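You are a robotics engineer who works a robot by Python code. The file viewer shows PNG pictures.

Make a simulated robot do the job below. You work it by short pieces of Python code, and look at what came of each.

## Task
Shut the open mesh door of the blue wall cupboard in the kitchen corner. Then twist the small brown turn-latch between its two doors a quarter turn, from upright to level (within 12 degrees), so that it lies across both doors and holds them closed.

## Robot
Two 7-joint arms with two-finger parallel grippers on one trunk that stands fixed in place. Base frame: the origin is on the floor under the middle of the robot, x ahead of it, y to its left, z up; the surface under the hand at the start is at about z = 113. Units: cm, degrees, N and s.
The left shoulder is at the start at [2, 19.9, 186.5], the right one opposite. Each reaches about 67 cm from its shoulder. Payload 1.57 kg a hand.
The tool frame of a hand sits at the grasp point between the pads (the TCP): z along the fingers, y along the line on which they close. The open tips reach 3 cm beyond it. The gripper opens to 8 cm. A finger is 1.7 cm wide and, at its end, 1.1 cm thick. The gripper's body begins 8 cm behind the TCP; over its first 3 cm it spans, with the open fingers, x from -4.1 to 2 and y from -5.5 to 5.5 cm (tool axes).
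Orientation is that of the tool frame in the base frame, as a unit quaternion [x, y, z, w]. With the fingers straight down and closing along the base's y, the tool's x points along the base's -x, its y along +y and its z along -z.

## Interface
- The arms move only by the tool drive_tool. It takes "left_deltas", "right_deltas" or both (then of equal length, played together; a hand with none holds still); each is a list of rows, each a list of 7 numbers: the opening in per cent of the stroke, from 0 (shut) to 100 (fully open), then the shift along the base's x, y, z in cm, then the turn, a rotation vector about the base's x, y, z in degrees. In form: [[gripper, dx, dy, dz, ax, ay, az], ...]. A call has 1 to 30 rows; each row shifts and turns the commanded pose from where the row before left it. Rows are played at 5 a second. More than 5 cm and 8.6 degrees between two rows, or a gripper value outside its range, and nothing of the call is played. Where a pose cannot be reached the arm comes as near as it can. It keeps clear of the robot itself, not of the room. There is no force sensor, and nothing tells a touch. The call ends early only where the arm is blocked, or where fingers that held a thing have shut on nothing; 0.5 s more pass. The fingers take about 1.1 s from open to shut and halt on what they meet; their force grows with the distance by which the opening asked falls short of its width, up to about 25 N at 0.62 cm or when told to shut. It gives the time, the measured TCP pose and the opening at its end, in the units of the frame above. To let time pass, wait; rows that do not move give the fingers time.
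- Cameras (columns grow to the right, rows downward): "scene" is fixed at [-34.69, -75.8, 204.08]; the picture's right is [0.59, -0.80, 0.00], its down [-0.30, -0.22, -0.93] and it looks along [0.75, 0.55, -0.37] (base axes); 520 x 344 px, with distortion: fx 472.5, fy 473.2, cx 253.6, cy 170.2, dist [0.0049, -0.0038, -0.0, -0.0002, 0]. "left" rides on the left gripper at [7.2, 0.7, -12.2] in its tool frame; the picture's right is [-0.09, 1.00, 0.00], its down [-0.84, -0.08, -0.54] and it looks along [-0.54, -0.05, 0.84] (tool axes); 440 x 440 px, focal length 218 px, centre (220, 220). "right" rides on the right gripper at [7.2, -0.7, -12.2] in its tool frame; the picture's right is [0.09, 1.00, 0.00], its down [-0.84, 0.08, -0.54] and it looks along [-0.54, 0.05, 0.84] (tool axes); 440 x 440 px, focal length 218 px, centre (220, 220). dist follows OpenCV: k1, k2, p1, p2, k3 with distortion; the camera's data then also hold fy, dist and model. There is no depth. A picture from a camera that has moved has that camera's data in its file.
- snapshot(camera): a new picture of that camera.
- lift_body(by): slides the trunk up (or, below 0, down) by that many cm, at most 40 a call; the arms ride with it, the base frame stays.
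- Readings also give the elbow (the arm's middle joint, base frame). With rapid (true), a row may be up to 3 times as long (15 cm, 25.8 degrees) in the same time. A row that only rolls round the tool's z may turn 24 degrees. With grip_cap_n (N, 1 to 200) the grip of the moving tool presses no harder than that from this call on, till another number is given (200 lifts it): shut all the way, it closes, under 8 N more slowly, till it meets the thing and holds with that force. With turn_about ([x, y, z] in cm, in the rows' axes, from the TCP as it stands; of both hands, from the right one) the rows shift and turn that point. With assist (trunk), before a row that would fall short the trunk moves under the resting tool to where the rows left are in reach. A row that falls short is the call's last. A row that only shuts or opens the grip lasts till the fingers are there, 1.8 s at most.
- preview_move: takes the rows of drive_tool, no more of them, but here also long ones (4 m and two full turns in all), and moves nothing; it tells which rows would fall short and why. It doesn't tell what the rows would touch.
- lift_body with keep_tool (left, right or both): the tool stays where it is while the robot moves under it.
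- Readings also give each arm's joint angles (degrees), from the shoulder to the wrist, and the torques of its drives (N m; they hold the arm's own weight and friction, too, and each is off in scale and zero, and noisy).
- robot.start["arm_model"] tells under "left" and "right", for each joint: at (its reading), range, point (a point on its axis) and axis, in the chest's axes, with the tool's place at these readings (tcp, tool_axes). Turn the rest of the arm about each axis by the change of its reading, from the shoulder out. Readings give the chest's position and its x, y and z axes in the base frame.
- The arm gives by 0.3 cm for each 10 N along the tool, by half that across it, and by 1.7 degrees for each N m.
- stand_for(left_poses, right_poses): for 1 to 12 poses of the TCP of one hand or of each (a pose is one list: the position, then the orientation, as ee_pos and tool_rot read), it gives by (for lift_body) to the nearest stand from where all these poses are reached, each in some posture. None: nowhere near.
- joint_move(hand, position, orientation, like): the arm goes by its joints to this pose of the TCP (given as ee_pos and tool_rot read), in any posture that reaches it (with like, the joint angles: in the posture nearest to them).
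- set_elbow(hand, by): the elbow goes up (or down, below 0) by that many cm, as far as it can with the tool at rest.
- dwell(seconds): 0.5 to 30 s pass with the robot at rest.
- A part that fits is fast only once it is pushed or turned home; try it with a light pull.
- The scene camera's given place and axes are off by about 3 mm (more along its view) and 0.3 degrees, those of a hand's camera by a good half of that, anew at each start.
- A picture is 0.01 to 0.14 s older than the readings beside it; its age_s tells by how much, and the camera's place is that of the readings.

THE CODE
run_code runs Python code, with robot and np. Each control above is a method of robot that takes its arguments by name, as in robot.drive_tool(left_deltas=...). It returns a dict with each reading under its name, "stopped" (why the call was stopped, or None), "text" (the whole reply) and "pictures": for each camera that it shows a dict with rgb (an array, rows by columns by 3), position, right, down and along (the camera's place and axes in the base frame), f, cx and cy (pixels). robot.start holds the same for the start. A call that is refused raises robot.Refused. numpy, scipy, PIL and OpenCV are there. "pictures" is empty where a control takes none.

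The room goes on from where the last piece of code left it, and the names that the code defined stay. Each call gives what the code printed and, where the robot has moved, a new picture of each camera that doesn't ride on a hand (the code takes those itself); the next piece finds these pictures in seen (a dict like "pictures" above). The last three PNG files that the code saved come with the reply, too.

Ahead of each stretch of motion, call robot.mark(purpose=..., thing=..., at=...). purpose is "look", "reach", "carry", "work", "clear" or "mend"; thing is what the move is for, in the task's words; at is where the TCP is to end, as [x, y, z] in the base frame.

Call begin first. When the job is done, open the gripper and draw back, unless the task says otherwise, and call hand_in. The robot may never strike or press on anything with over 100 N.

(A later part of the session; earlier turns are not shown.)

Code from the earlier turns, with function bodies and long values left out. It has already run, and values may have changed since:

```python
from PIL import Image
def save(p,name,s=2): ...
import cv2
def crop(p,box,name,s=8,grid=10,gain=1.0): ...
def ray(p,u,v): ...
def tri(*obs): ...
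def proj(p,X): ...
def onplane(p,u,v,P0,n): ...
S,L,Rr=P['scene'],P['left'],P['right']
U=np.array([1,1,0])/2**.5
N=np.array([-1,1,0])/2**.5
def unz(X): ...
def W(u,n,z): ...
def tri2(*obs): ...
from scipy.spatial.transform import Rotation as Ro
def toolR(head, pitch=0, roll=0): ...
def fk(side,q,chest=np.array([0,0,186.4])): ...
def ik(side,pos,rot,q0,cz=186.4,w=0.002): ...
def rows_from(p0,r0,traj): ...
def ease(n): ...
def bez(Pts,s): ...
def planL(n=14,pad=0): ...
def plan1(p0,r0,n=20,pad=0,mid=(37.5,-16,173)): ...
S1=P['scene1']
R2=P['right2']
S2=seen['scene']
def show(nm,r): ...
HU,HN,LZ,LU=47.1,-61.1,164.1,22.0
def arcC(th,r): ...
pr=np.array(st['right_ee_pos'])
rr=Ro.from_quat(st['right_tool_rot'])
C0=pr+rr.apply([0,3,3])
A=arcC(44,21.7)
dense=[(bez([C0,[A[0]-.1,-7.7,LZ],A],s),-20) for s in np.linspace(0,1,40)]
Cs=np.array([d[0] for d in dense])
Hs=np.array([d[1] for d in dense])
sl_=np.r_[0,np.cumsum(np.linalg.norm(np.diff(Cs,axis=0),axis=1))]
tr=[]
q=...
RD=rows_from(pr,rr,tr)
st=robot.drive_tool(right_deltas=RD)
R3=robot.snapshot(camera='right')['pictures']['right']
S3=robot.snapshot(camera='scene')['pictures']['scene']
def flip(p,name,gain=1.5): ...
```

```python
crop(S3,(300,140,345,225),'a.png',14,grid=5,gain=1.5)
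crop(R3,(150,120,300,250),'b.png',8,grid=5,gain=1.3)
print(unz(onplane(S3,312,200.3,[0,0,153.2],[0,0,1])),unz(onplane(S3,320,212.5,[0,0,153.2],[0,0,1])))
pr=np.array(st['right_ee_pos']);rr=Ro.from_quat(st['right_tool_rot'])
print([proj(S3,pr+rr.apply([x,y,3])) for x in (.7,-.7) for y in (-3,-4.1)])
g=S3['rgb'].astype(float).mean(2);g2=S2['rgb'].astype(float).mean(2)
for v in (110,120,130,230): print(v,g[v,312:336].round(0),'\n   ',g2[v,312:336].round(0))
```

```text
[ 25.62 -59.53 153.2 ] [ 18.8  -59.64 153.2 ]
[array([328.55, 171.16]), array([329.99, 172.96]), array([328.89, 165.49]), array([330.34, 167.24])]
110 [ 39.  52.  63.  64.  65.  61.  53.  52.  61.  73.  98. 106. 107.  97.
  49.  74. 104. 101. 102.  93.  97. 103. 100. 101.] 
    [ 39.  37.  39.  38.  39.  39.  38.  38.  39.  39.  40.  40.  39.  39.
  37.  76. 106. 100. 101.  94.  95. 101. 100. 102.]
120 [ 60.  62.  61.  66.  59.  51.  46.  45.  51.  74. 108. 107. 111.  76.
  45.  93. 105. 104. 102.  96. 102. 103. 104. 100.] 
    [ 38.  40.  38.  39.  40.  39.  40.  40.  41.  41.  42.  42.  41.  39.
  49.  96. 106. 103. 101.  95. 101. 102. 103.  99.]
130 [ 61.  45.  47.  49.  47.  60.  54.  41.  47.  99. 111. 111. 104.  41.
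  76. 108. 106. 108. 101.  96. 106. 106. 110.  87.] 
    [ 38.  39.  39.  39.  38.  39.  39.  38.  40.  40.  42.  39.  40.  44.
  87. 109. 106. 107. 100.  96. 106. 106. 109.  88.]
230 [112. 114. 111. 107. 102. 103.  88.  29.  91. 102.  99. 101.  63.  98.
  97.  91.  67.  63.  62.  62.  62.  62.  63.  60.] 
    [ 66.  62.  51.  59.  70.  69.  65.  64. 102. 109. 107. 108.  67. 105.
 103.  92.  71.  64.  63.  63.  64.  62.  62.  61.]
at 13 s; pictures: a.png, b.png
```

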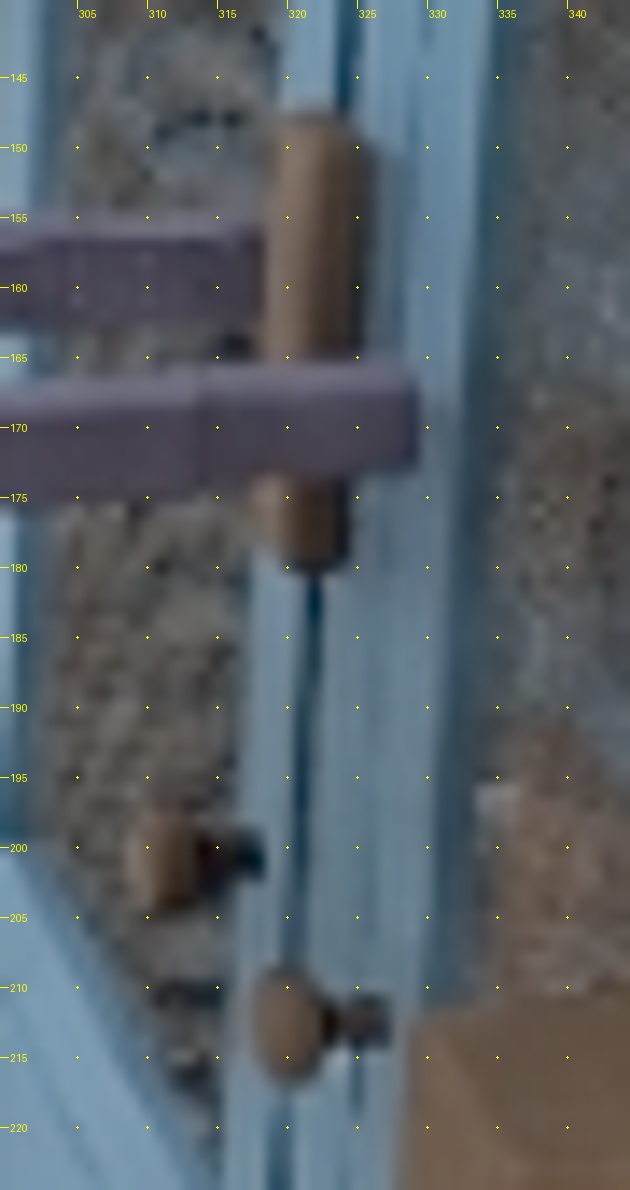

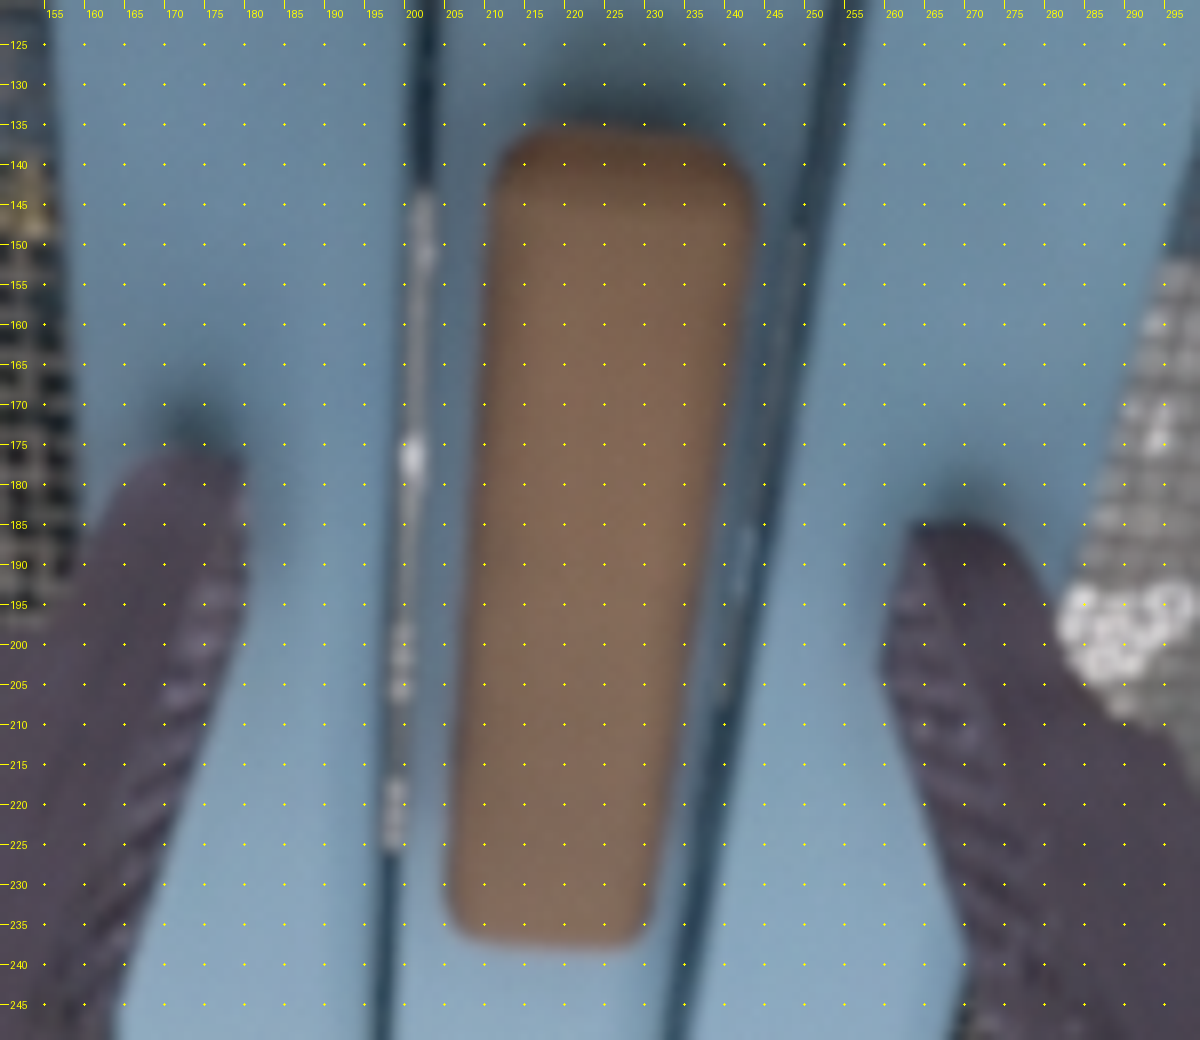

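```python
show('latch top',tri((R3,218,237.7),(R2,123.5,165)))
show('latch bot',tri((R3,227,143),(R2,114,101.5)))
for nm,uv,n in [('top',(218,237.7),-59.9),('bot front',(227,143),-59.9),('bot back',(227,135.3),-60.9),('L',(208,190),-60),('R',(237.3,190),-60),('L',(205.3,228),-60),('R',(232,228),-60),('L',(210.3,150),-60),('R',(243.5,150),-60)]:
    print(nm,unz(onplane(R3,*uv,N*n,N)))
d=-N*0.15
robot.mark(purpose='work',thing='mesh door of the blue cupboard',at=[float(x) for x in pr+2*d])
st=robot.drive_tool(right_deltas=[[75,*map(float,d),0,0,0]]*2);print(st['stopped']);print(st['text'])
print(unz(np.array(st['right_ee_pos'])))
R4=robot.snapshot(camera='right')['pictures']['right'];S4=robot.snapshot(camera='scene')['pictures']['scene']
crop(S4,(260,60,370,260),'a.png',7,gain=1.5);crop(R4,(150,120,300,250),'b.png',8,grid=5,gain=1.3)
g=S4['rgb'].astype(float).mean(2)
for v in (110,120,130,230): print(v,g[v,312:336].round(0))
```

```text
latch top [ 58.11 -26.93 168.  ] [ 22.05 -60.13 168.  ] [0.09 0.09]
latch bot [ 57.87 -26.73 160.32] [ 22.02 -59.82 160.32] [0.03 0.03]
top [ 22.13 -59.9  167.82]
bot front [ 22.06 -59.9  160.34]
bot back [ 22.06 -60.9  160.09]
L [ 21.07 -60.   163.7 ]
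R [ 23.14 -60.   163.52]
L [ 21.05 -60.   167.01]
R [ 23.16 -60.   166.83]
L [ 21.05 -60.   160.89]
R [ 23.16 -60.   160.7 ]
None
time_s: 13.5
left_ee_pos: [38.03, 27.0, 159.89]
left_tool_rot: [0.0, 1.0, 0.0, 0.0]
left_finger_gap: 8.01
left_joint angles: [90.0, 48.5, -66.8, 83.1, -93.0, 113.0, -146.0]
left_joint torques: [8.28, 0.3, 3.74, 0.92, 0.0, 0.0, -0.07]
left_elbow: [19.5, 36.39, 172.69]
right_ee_pos: [56.79, -25.79, 164.28]
right_tool_rot: [0.27, 0.652, -0.269, 0.656]
right_finger_gap: 6.0
right_joint angles: [83.2, 18.7, -97.0, 65.5, -1.9, -92.1, 101.2]
right_joint torques: [10.08, 0.02, 3.79, -0.69, -1.08, 0.05, -0.04]
right_elbow: [25.27, -25.01, 168.44]
right joints allow a turn about the tool's z of: [100.0, -110.0]
trunk travel left (down, up): [-109.0, 15.0]
chest position: [-0.1, 0.02, 171.51]
chest axes: [[1.0, 0.0, 0.0], [0.0, 1.0, 0.0], [0.0, 0.0, 1.0]]
[ 21.92 -58.39 164.28]
110 [ 49.  49.  49.  27.  29.  38.  47.  48.  44.  38.  62. 101. 106. 107.
  93.  89. 105. 102. 103.  94.  97. 102. 101. 102.]
120 [ 61.  56.  65.  44.  41.  34.  40.  49.  46.  38.  82. 108. 106. 107.
  80.  95. 105. 104. 103.  97. 103. 105. 104. 100.]
130 [ 40.  49.  50.  59.  58.  56.  42.  47.  57.  73. 106. 109. 111.  93.
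  75. 110. 107. 109.  99.  97. 106. 107. 110.  88.]
230 [112. 109. 109. 108. 106. 103. 105.  84.  91. 102. 100.  99.  62.  98.
  96.  91.  68.  63.  61.  62.  62.  63.  62.  61.]
at 13 s; pictures: scene, a.png, b.png
```

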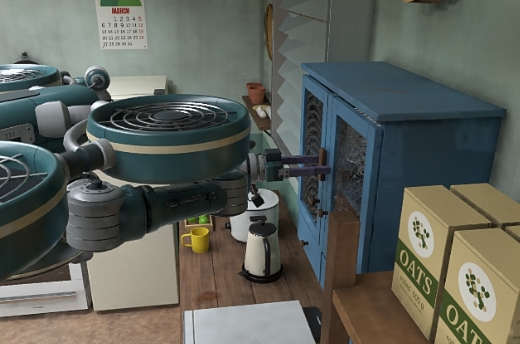

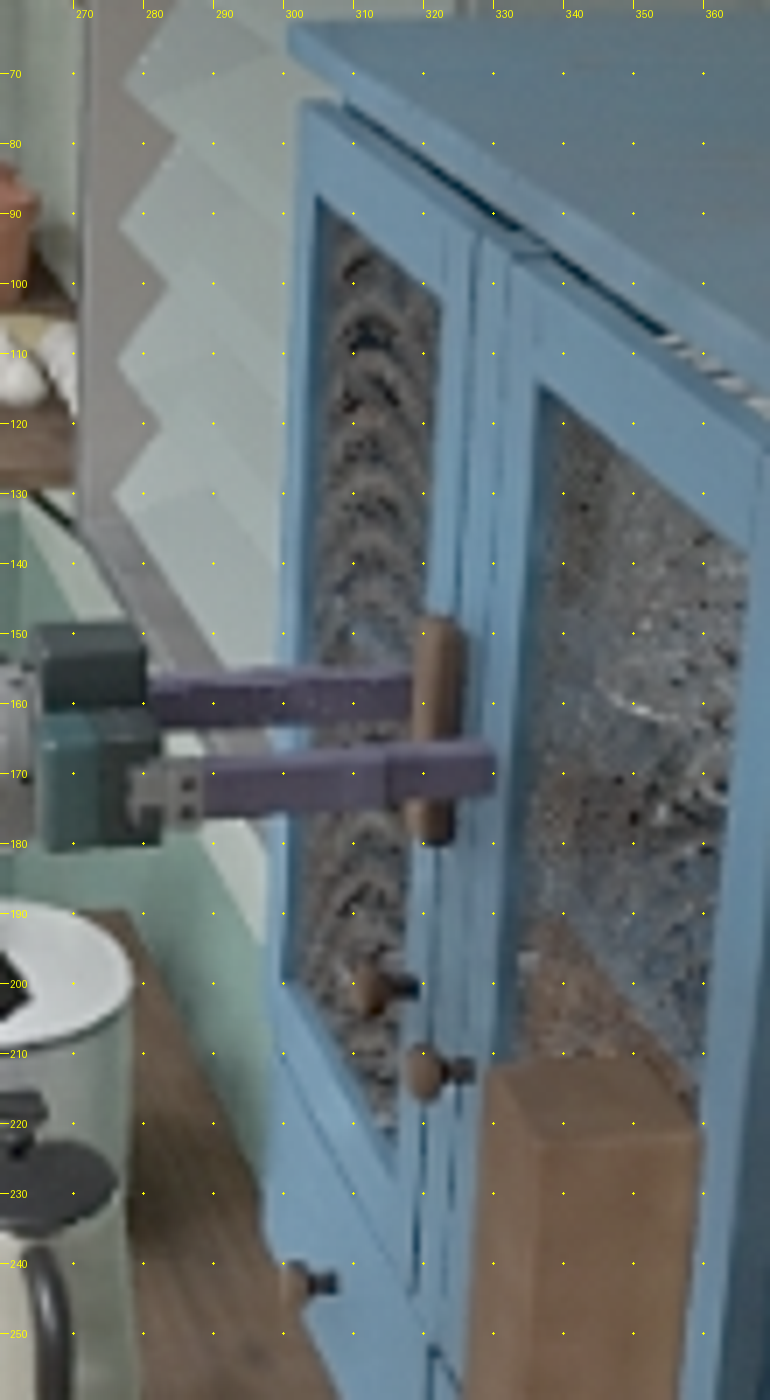

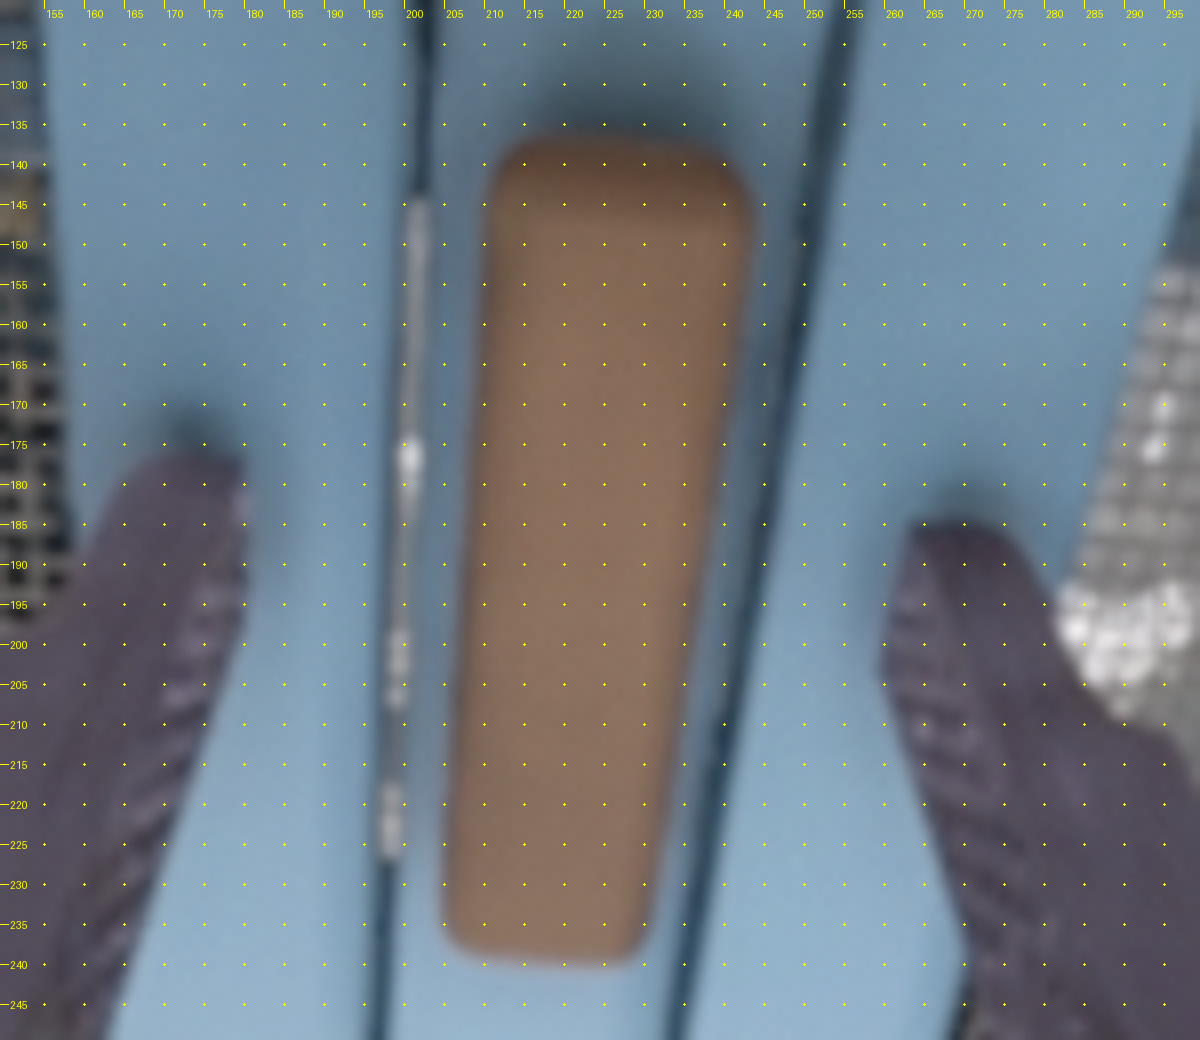

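```python
pr=np.array(st['right_ee_pos'])
d=W(0.05,0.25,-0.2)
robot.mark(purpose='reach',thing='small brown turn-latch',at=[float(x) for x in pr+d])
st=robot.drive_tool(right_deltas=[[60,*map(float,d),0,0,0],[0,0,0,0,0,0,0]]);print(st['stopped']);print(st['text'])
print(unz(np.array(st['right_ee_pos'])))
R5=robot.snapshot(camera='right')['pictures']['right'];S5=robot.snapshot(camera='scene')['pictures']['scene']
crop(S5,(260,60,370,260),'a.png',7,gain=1.5);crop(R5,(150,120,300,250),'b.png',8,grid=5,gain=1.3)
g=S5['rgb'].astype(float).mean(2)
for v in (110,120,130,230): print(v,g[v,312:336].round(0))
TW=[[0,0,0,0,*map(float,N*a)] for a in np.diff(np.r_[0,ease(15)])*90]
print(robot.preview_move(right_deltas=TW)['text'])
```

```text
None
time_s: 14.5
left_ee_pos: [38.03, 27.01, 159.9]
left_tool_rot: [0.0, 1.0, 0.0, 0.0]
left_finger_gap: 8.01
left_joint angles: [90.0, 48.5, -66.8, 83.1, -93.0, 113.0, -146.0]
left_joint torques: [8.57, 0.24, 3.75, 1.13, 0.01, -0.01, -0.07]
left_elbow: [19.5, 36.39, 172.69]
right_ee_pos: [56.62, -25.6, 164.0]
right_tool_rot: [0.27, 0.652, -0.271, 0.655]
right_finger_gap: 2.18
right_joint angles: [83.0, 18.6, -97.0, 65.7, -2.0, -92.6, 101.2]
right_joint torques: [10.4, -0.36, 3.73, -0.58, -1.06, -0.33, 0.02]
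right_elbow: [25.28, -25.08, 168.25]
right joints allow a turn about the tool's z of: [100.0, -110.0]
trunk travel left (down, up): [-109.0, 15.0]
chest position: [-0.1, 0.02, 171.51]
chest axes: [[1.0, 0.0, 0.0], [0.0, 1.0, 0.0], [0.0, 0.0, 1.0]]
[ 21.93 -58.14 164.  ]
110 [ 34.  32.  42.  38.  39.  52.  53.  37.  42.  45.  41.  91. 106. 106.
 100.  98. 104. 102. 102.  95.  96. 104. 102. 104.]
120 [ 46.  37.  30.  39.  39.  47.  53.  42.  33.  42.  75. 108. 108. 108.
  92.  98. 107. 105. 103.  97. 104. 103. 105. 100.]
130 [ 69.  64.  52.  54.  36.  33.  51.  58.  43.  50.  94. 108. 110. 100.
  84. 111. 110. 109. 101.  97. 107. 108. 112.  89.]
230 [111. 109. 108. 108. 100. 103. 103. 101.  91. 103. 101. 102.  63.  99.
  97.  90.  68.  63.  64.  63.  63.  65.  63.  60.]
every row is in reach
at 15 s; pictures: scene, a.png, b.png
```

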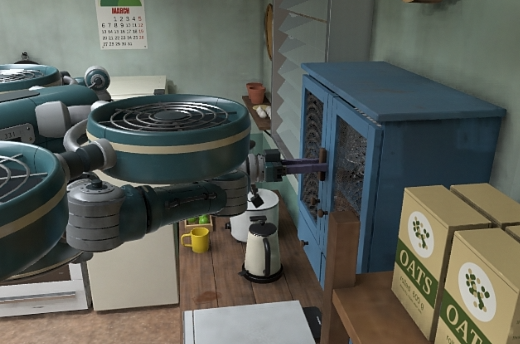

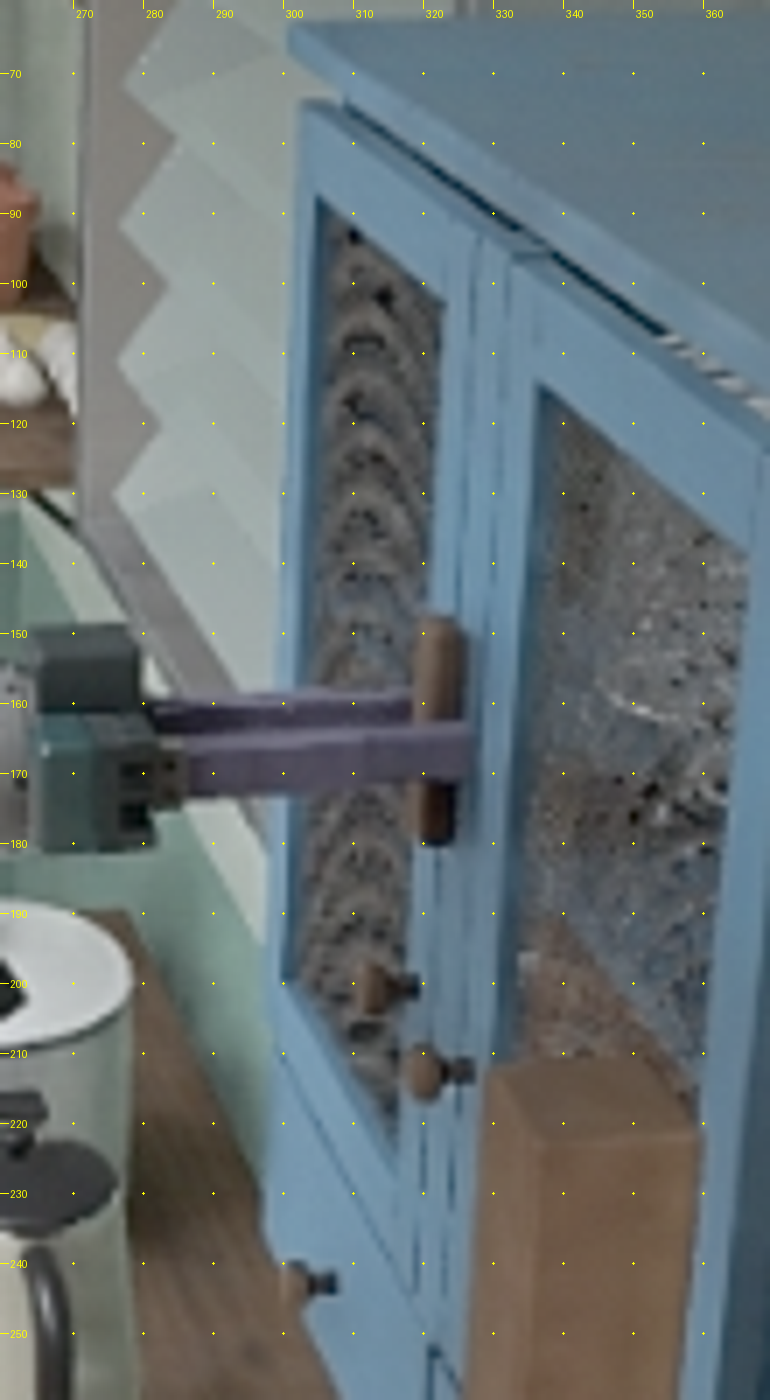

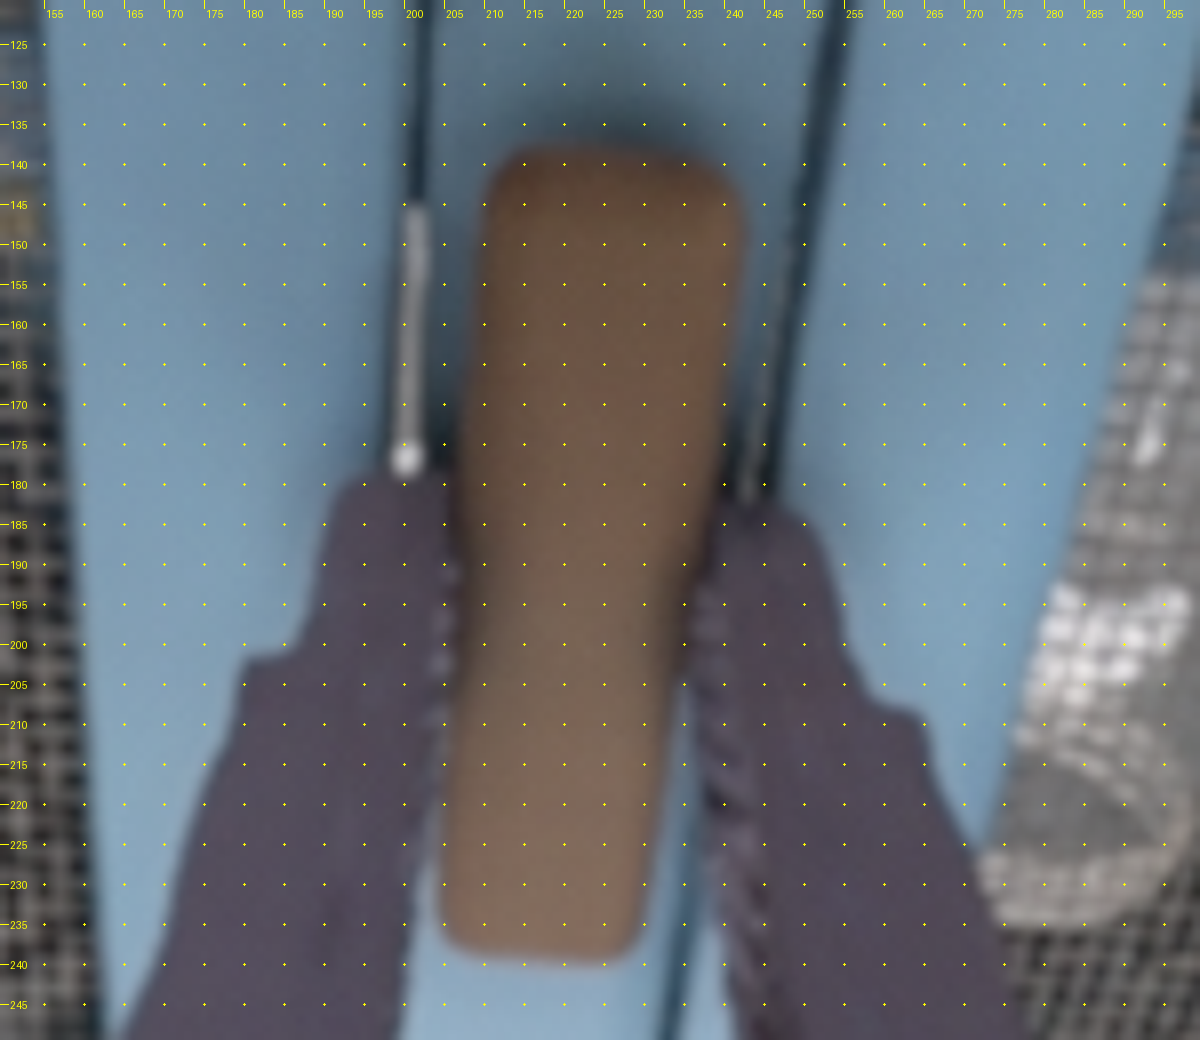

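```python
robot.mark(purpose='work',thing='small brown turn-latch',at=st['right_ee_pos'])
def tw(al): return [[0,0,0,0,*map(float,N*a)] for a in al]
st=robot.drive_tool(right_deltas=tw([3,6,7,6]));print(st['stopped'],st['right_finger_gap'],st['right_joint torques'],st['right_joint angles'])
if st['stopped'] is None and abs(st['right_finger_gap']-2.18)<.15 and abs(st['right_joint torques'][6])<.35:
    st=robot.drive_tool(right_deltas=tw([5,8,8,8,8,8,8,7,5,3]));print(st['stopped']);print(st['text'])
print(unz(np.array(st['right_ee_pos'])),Ro.from_quat(st['right_tool_rot']).as_matrix())
R6=robot.snapshot(camera='right')['pictures']['right'];S6=robot.snapshot(camera='scene')['pictures']['scene']
crop(S6,(260,60,370,260),'a.png',7,gain=1.5);flip(R6,'b.png')
```

```text
None 2.18 [10.55, 0.14, 3.69, -0.43, -1.17, -0.15, 0.02] [86.7, 18.0, -103.4, 65.9, 3.7, -92.7, 82.5]
None
time_s: 18.2
left_ee_pos: [38.03, 27.01, 159.93]
left_tool_rot: [0.0, 1.0, 0.0, 0.0]
left_finger_gap: 8.01
left_joint angles: [89.7, 48.7, -66.8, 83.3, -93.0, 112.8, -146.0]
left_joint torques: [8.44, -0.08, 3.65, 0.66, -0.01, 0.04, -0.06]
left_elbow: [19.53, 36.13, 172.72]
right_ee_pos: [56.59, -25.63, 164.05]
right_tool_rot: [0.271, -0.653, 0.654, -0.271]
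right_finger_gap: 2.18
right_joint angles: [93.9, 15.1, -118.4, 65.6, 16.2, -91.2, 23.0]
right_joint torques: [9.12, -0.55, 2.3, -0.76, -0.64, 0.3, -0.22]
right_elbow: [25.45, -23.9, 172.32]
right joints allow a turn about the tool's z of: [190.0, -20.0]
trunk travel left (down, up): [-109.0, 15.0]
chest position: [-0.04, -0.01, 171.76]
chest axes: [[1.0, 0.0, 0.0003], [0.0, 1.0, -0.0001], [-0.0003, 0.0001, 1.0]]
[ 21.89 -58.14 164.05] [[-0.71  0.    0.71]
 [-0.71 -0.   -0.71]
 [ 0.   -1.    0.  ]]
at 18 s; pictures: scene, a.png, b.png
```

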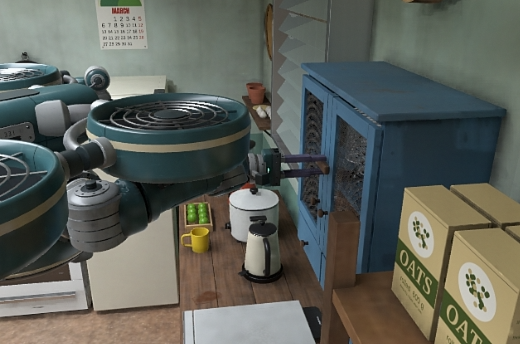

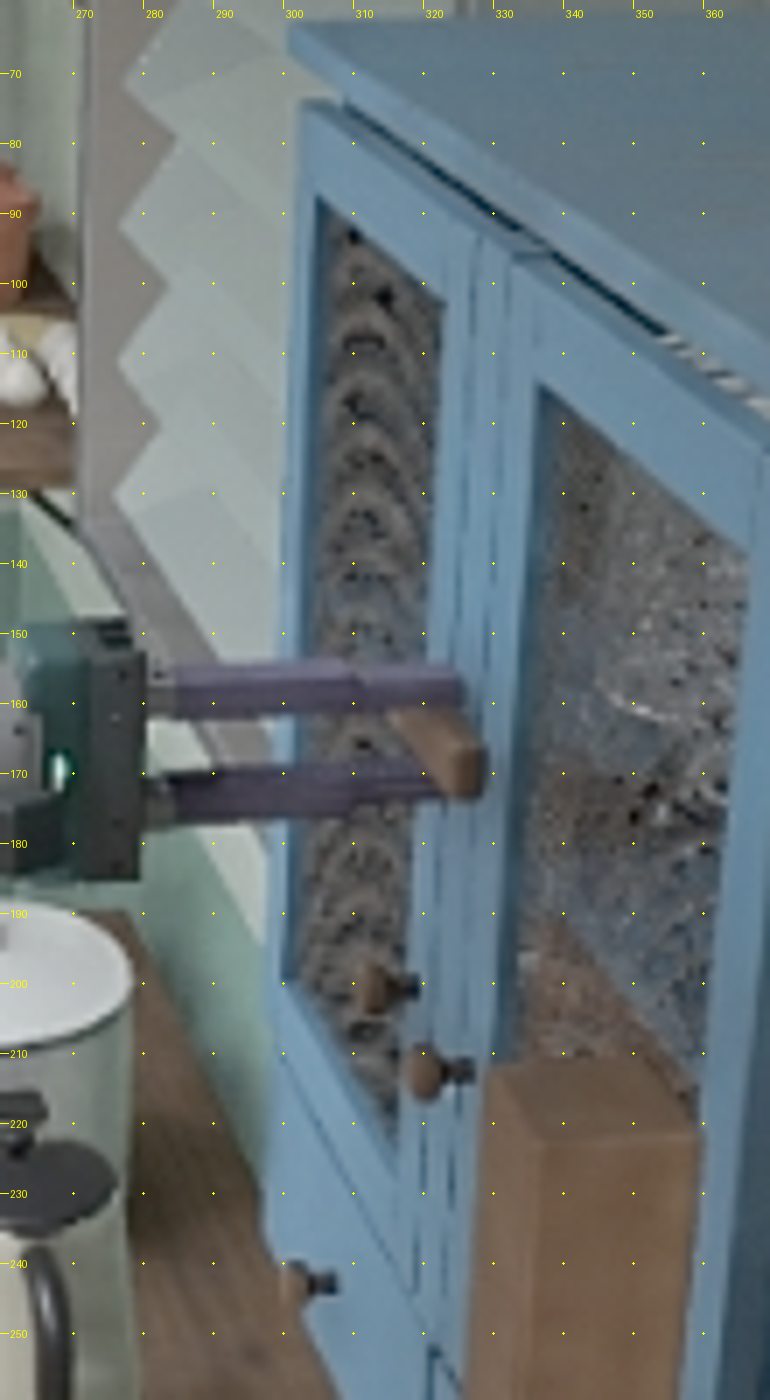

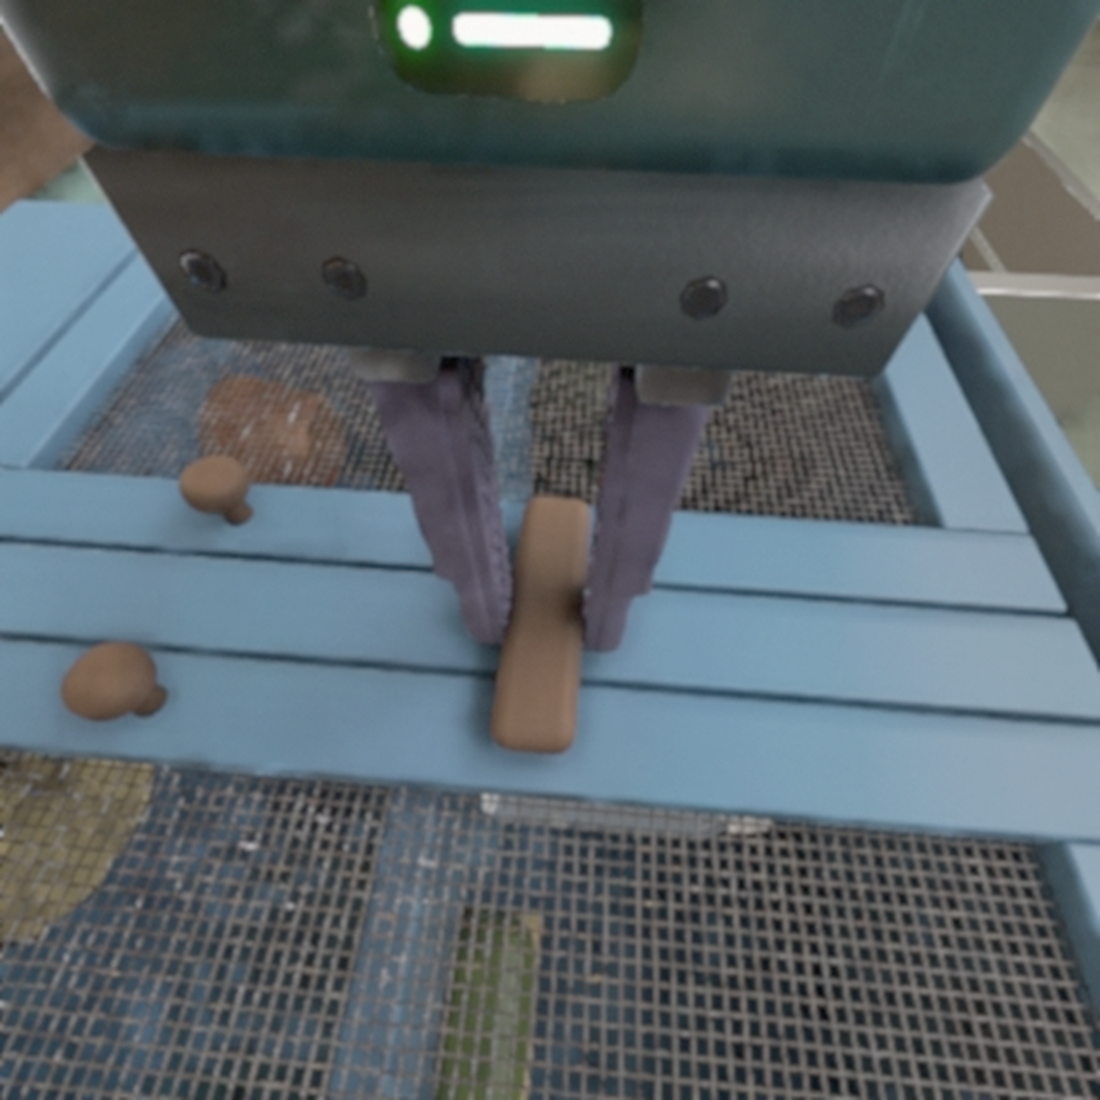

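```python
pr=np.array(st['right_ee_pos']);rr=Ro.from_quat(st['right_tool_rot'])
end=pr+W(-2,12,0)
tr=[(60,pr,rr)]+[(min(100,60+80*s),bez([pr,pr+N*6,end],s),Ro.from_euler('z',14*s*s,degrees=True)*rr) for s in ease(8)]
RD=rows_from(pr,rr,tr);pv=robot.preview_move(right_deltas=RD)['text'];print(pv)
if pv.startswith('every'):
    robot.mark(purpose='clear',thing='small brown turn-latch',at=[float(x) for x in end])
    st=robot.drive_tool(right_deltas=RD);print(st['stopped']);print(st['text'])
    R7=robot.snapshot(camera='right')['pictures']['right'];S7=robot.snapshot(camera='scene')['pictures']['scene']
    save(S7,'s7.png',3);crop(R7,(60,20,380,260),'b.png',4,gain=1.4)
    a=R7['rgb'].astype(int);m=((a[...,0]>a[...,2]+12)&(a[...,0]>a[...,1]+8)).astype(np.uint8)
    m=cv2.morphologyEx(m,cv2.MORPH_OPEN,np.ones((5,5),np.uint8))
    _,lab=cv2.connectedComponents(m);c=proj(R7,W(22,-60,164)).round().astype(int);print(c,lab[c[1],c[0]])
    vv,uu=np.nonzero(lab==lab[c[1],c[0]])
    X=np.array([unz(onplane(R7,u,v,N*-60,N)) for u,v in zip(uu,vv)])[:,[0,2]]
    w,V=np.linalg.eigh(np.cov(X.T));print('angle from level',np.degrees(np.arctan(V[1,1]/V[0,1])),X.min(0),X.max(0))
```

```text
every row is in reach
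None
time_s: 21.0
left_ee_pos: [38.0, 26.93, 160.17]
left_tool_rot: [0.0, 1.0, 0.0, 0.0]
left_finger_gap: 8.01
left_joint angles: [90.3, 48.4, -66.7, 82.9, -92.9, 113.3, -146.1]
left_joint torques: [8.0, 0.61, 3.49, 0.9, -0.03, 0.02, -0.06]
left_elbow: [20.01, 36.24, 172.39]
right_ee_pos: [46.77, -18.58, 164.03]
right_tool_rot: [0.347, -0.615, 0.615, -0.351]
right_finger_gap: 7.99
right_joint angles: [97.3, 24.2, -116.3, 111.5, 9.5, -114.6, 26.9]
right_joint torques: [7.59, -0.69, 4.48, -0.9, -0.81, -0.46, -0.04]
right_elbow: [24.54, -27.56, 173.17]
right joints allow a turn about the tool's z of: [220.0, 0.0]
trunk travel left (down, up): [-109.0, 15.0]
chest position: [-0.03, 0.06, 171.38]
chest axes: [[1.0, 0.0, 0.0], [0.0, 1.0, 0.0], [0.0, 0.0, 1.0]]
[222 139] 4
angle from level 0.4494734187195889 [ 17.83 163.01] [ 25.89 165.13]
at 21 s; pictures: scene, s7.png, b.png
```

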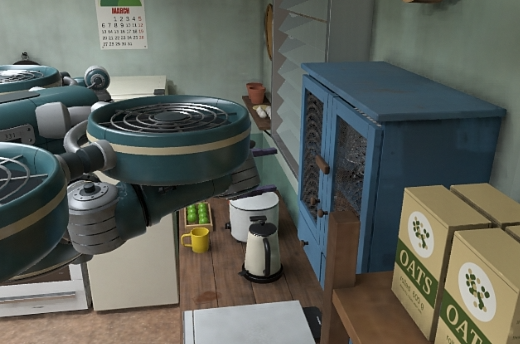

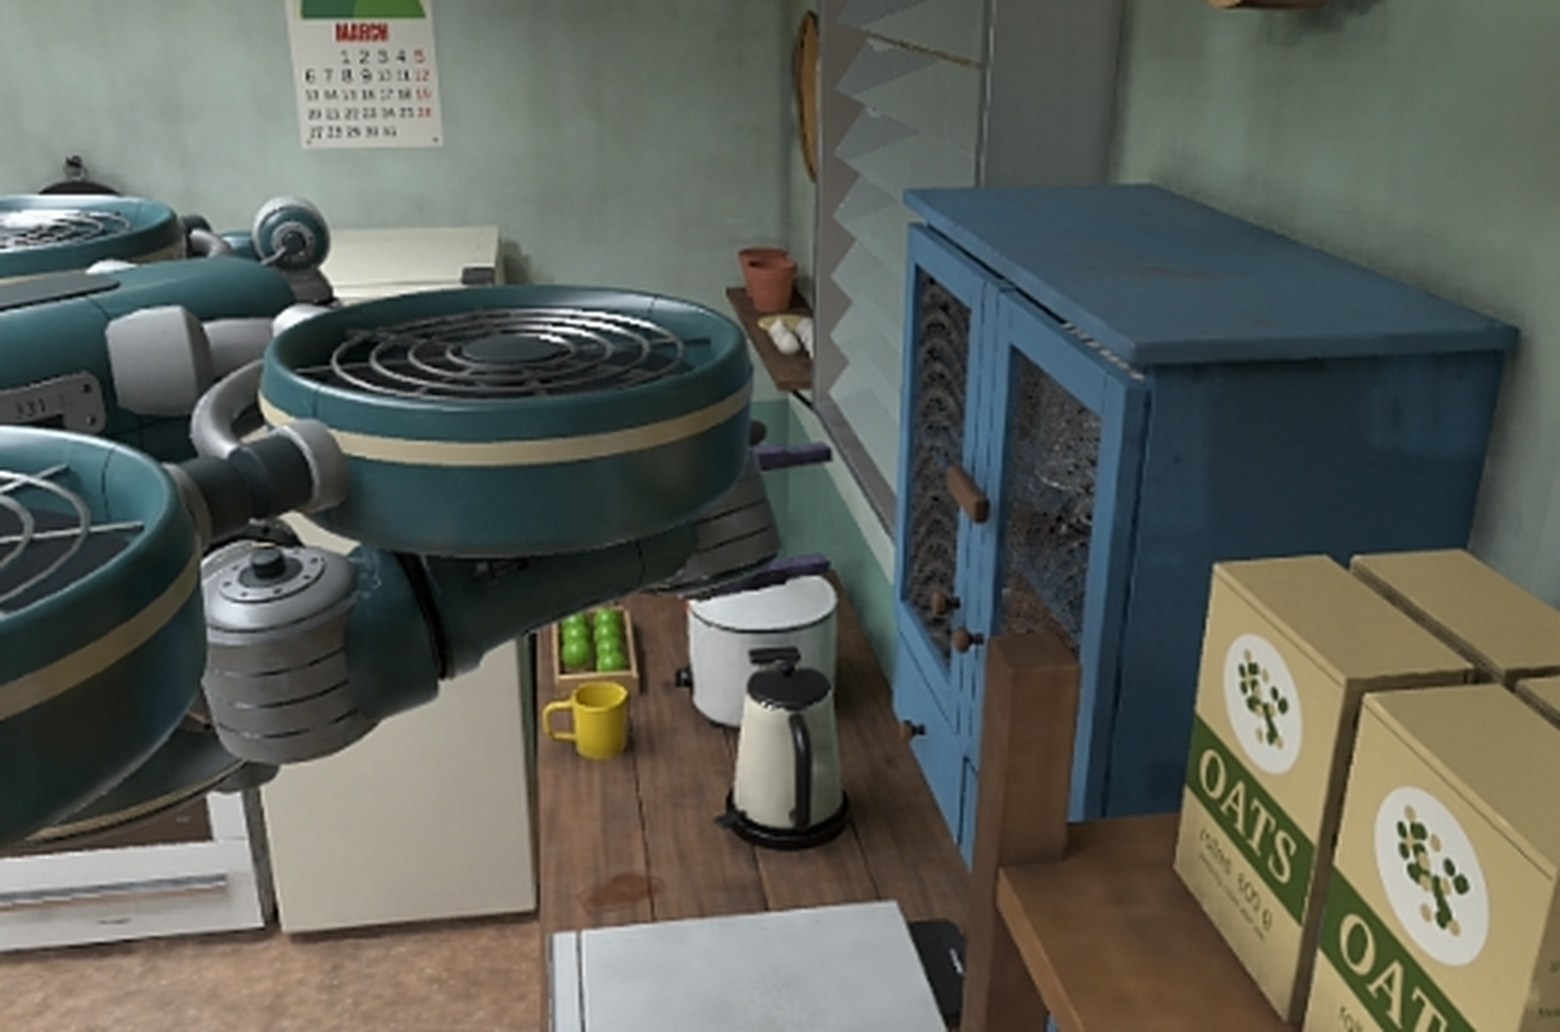

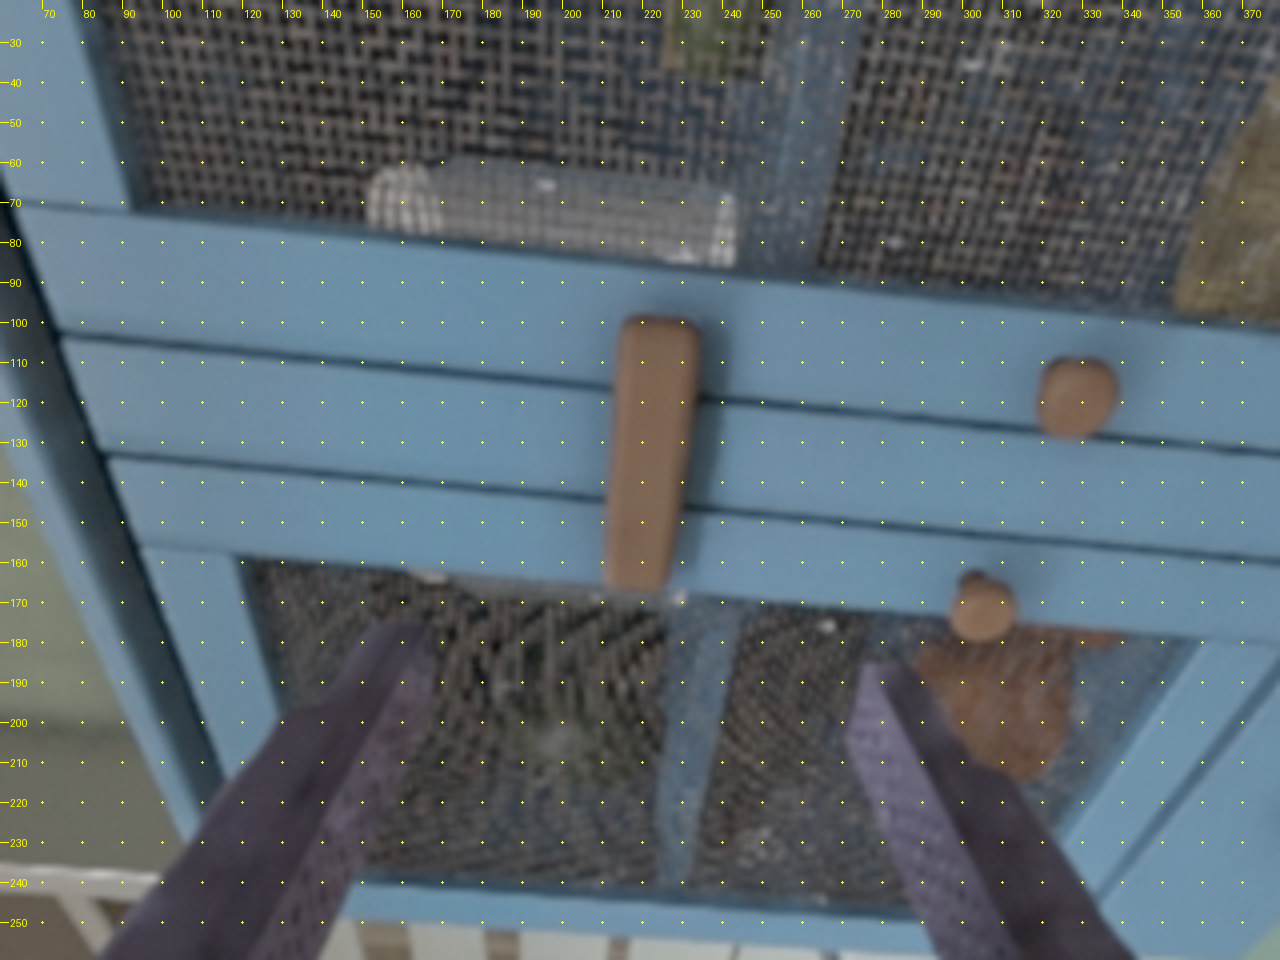

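Request:
hand_in()

```text
Handed in.
```

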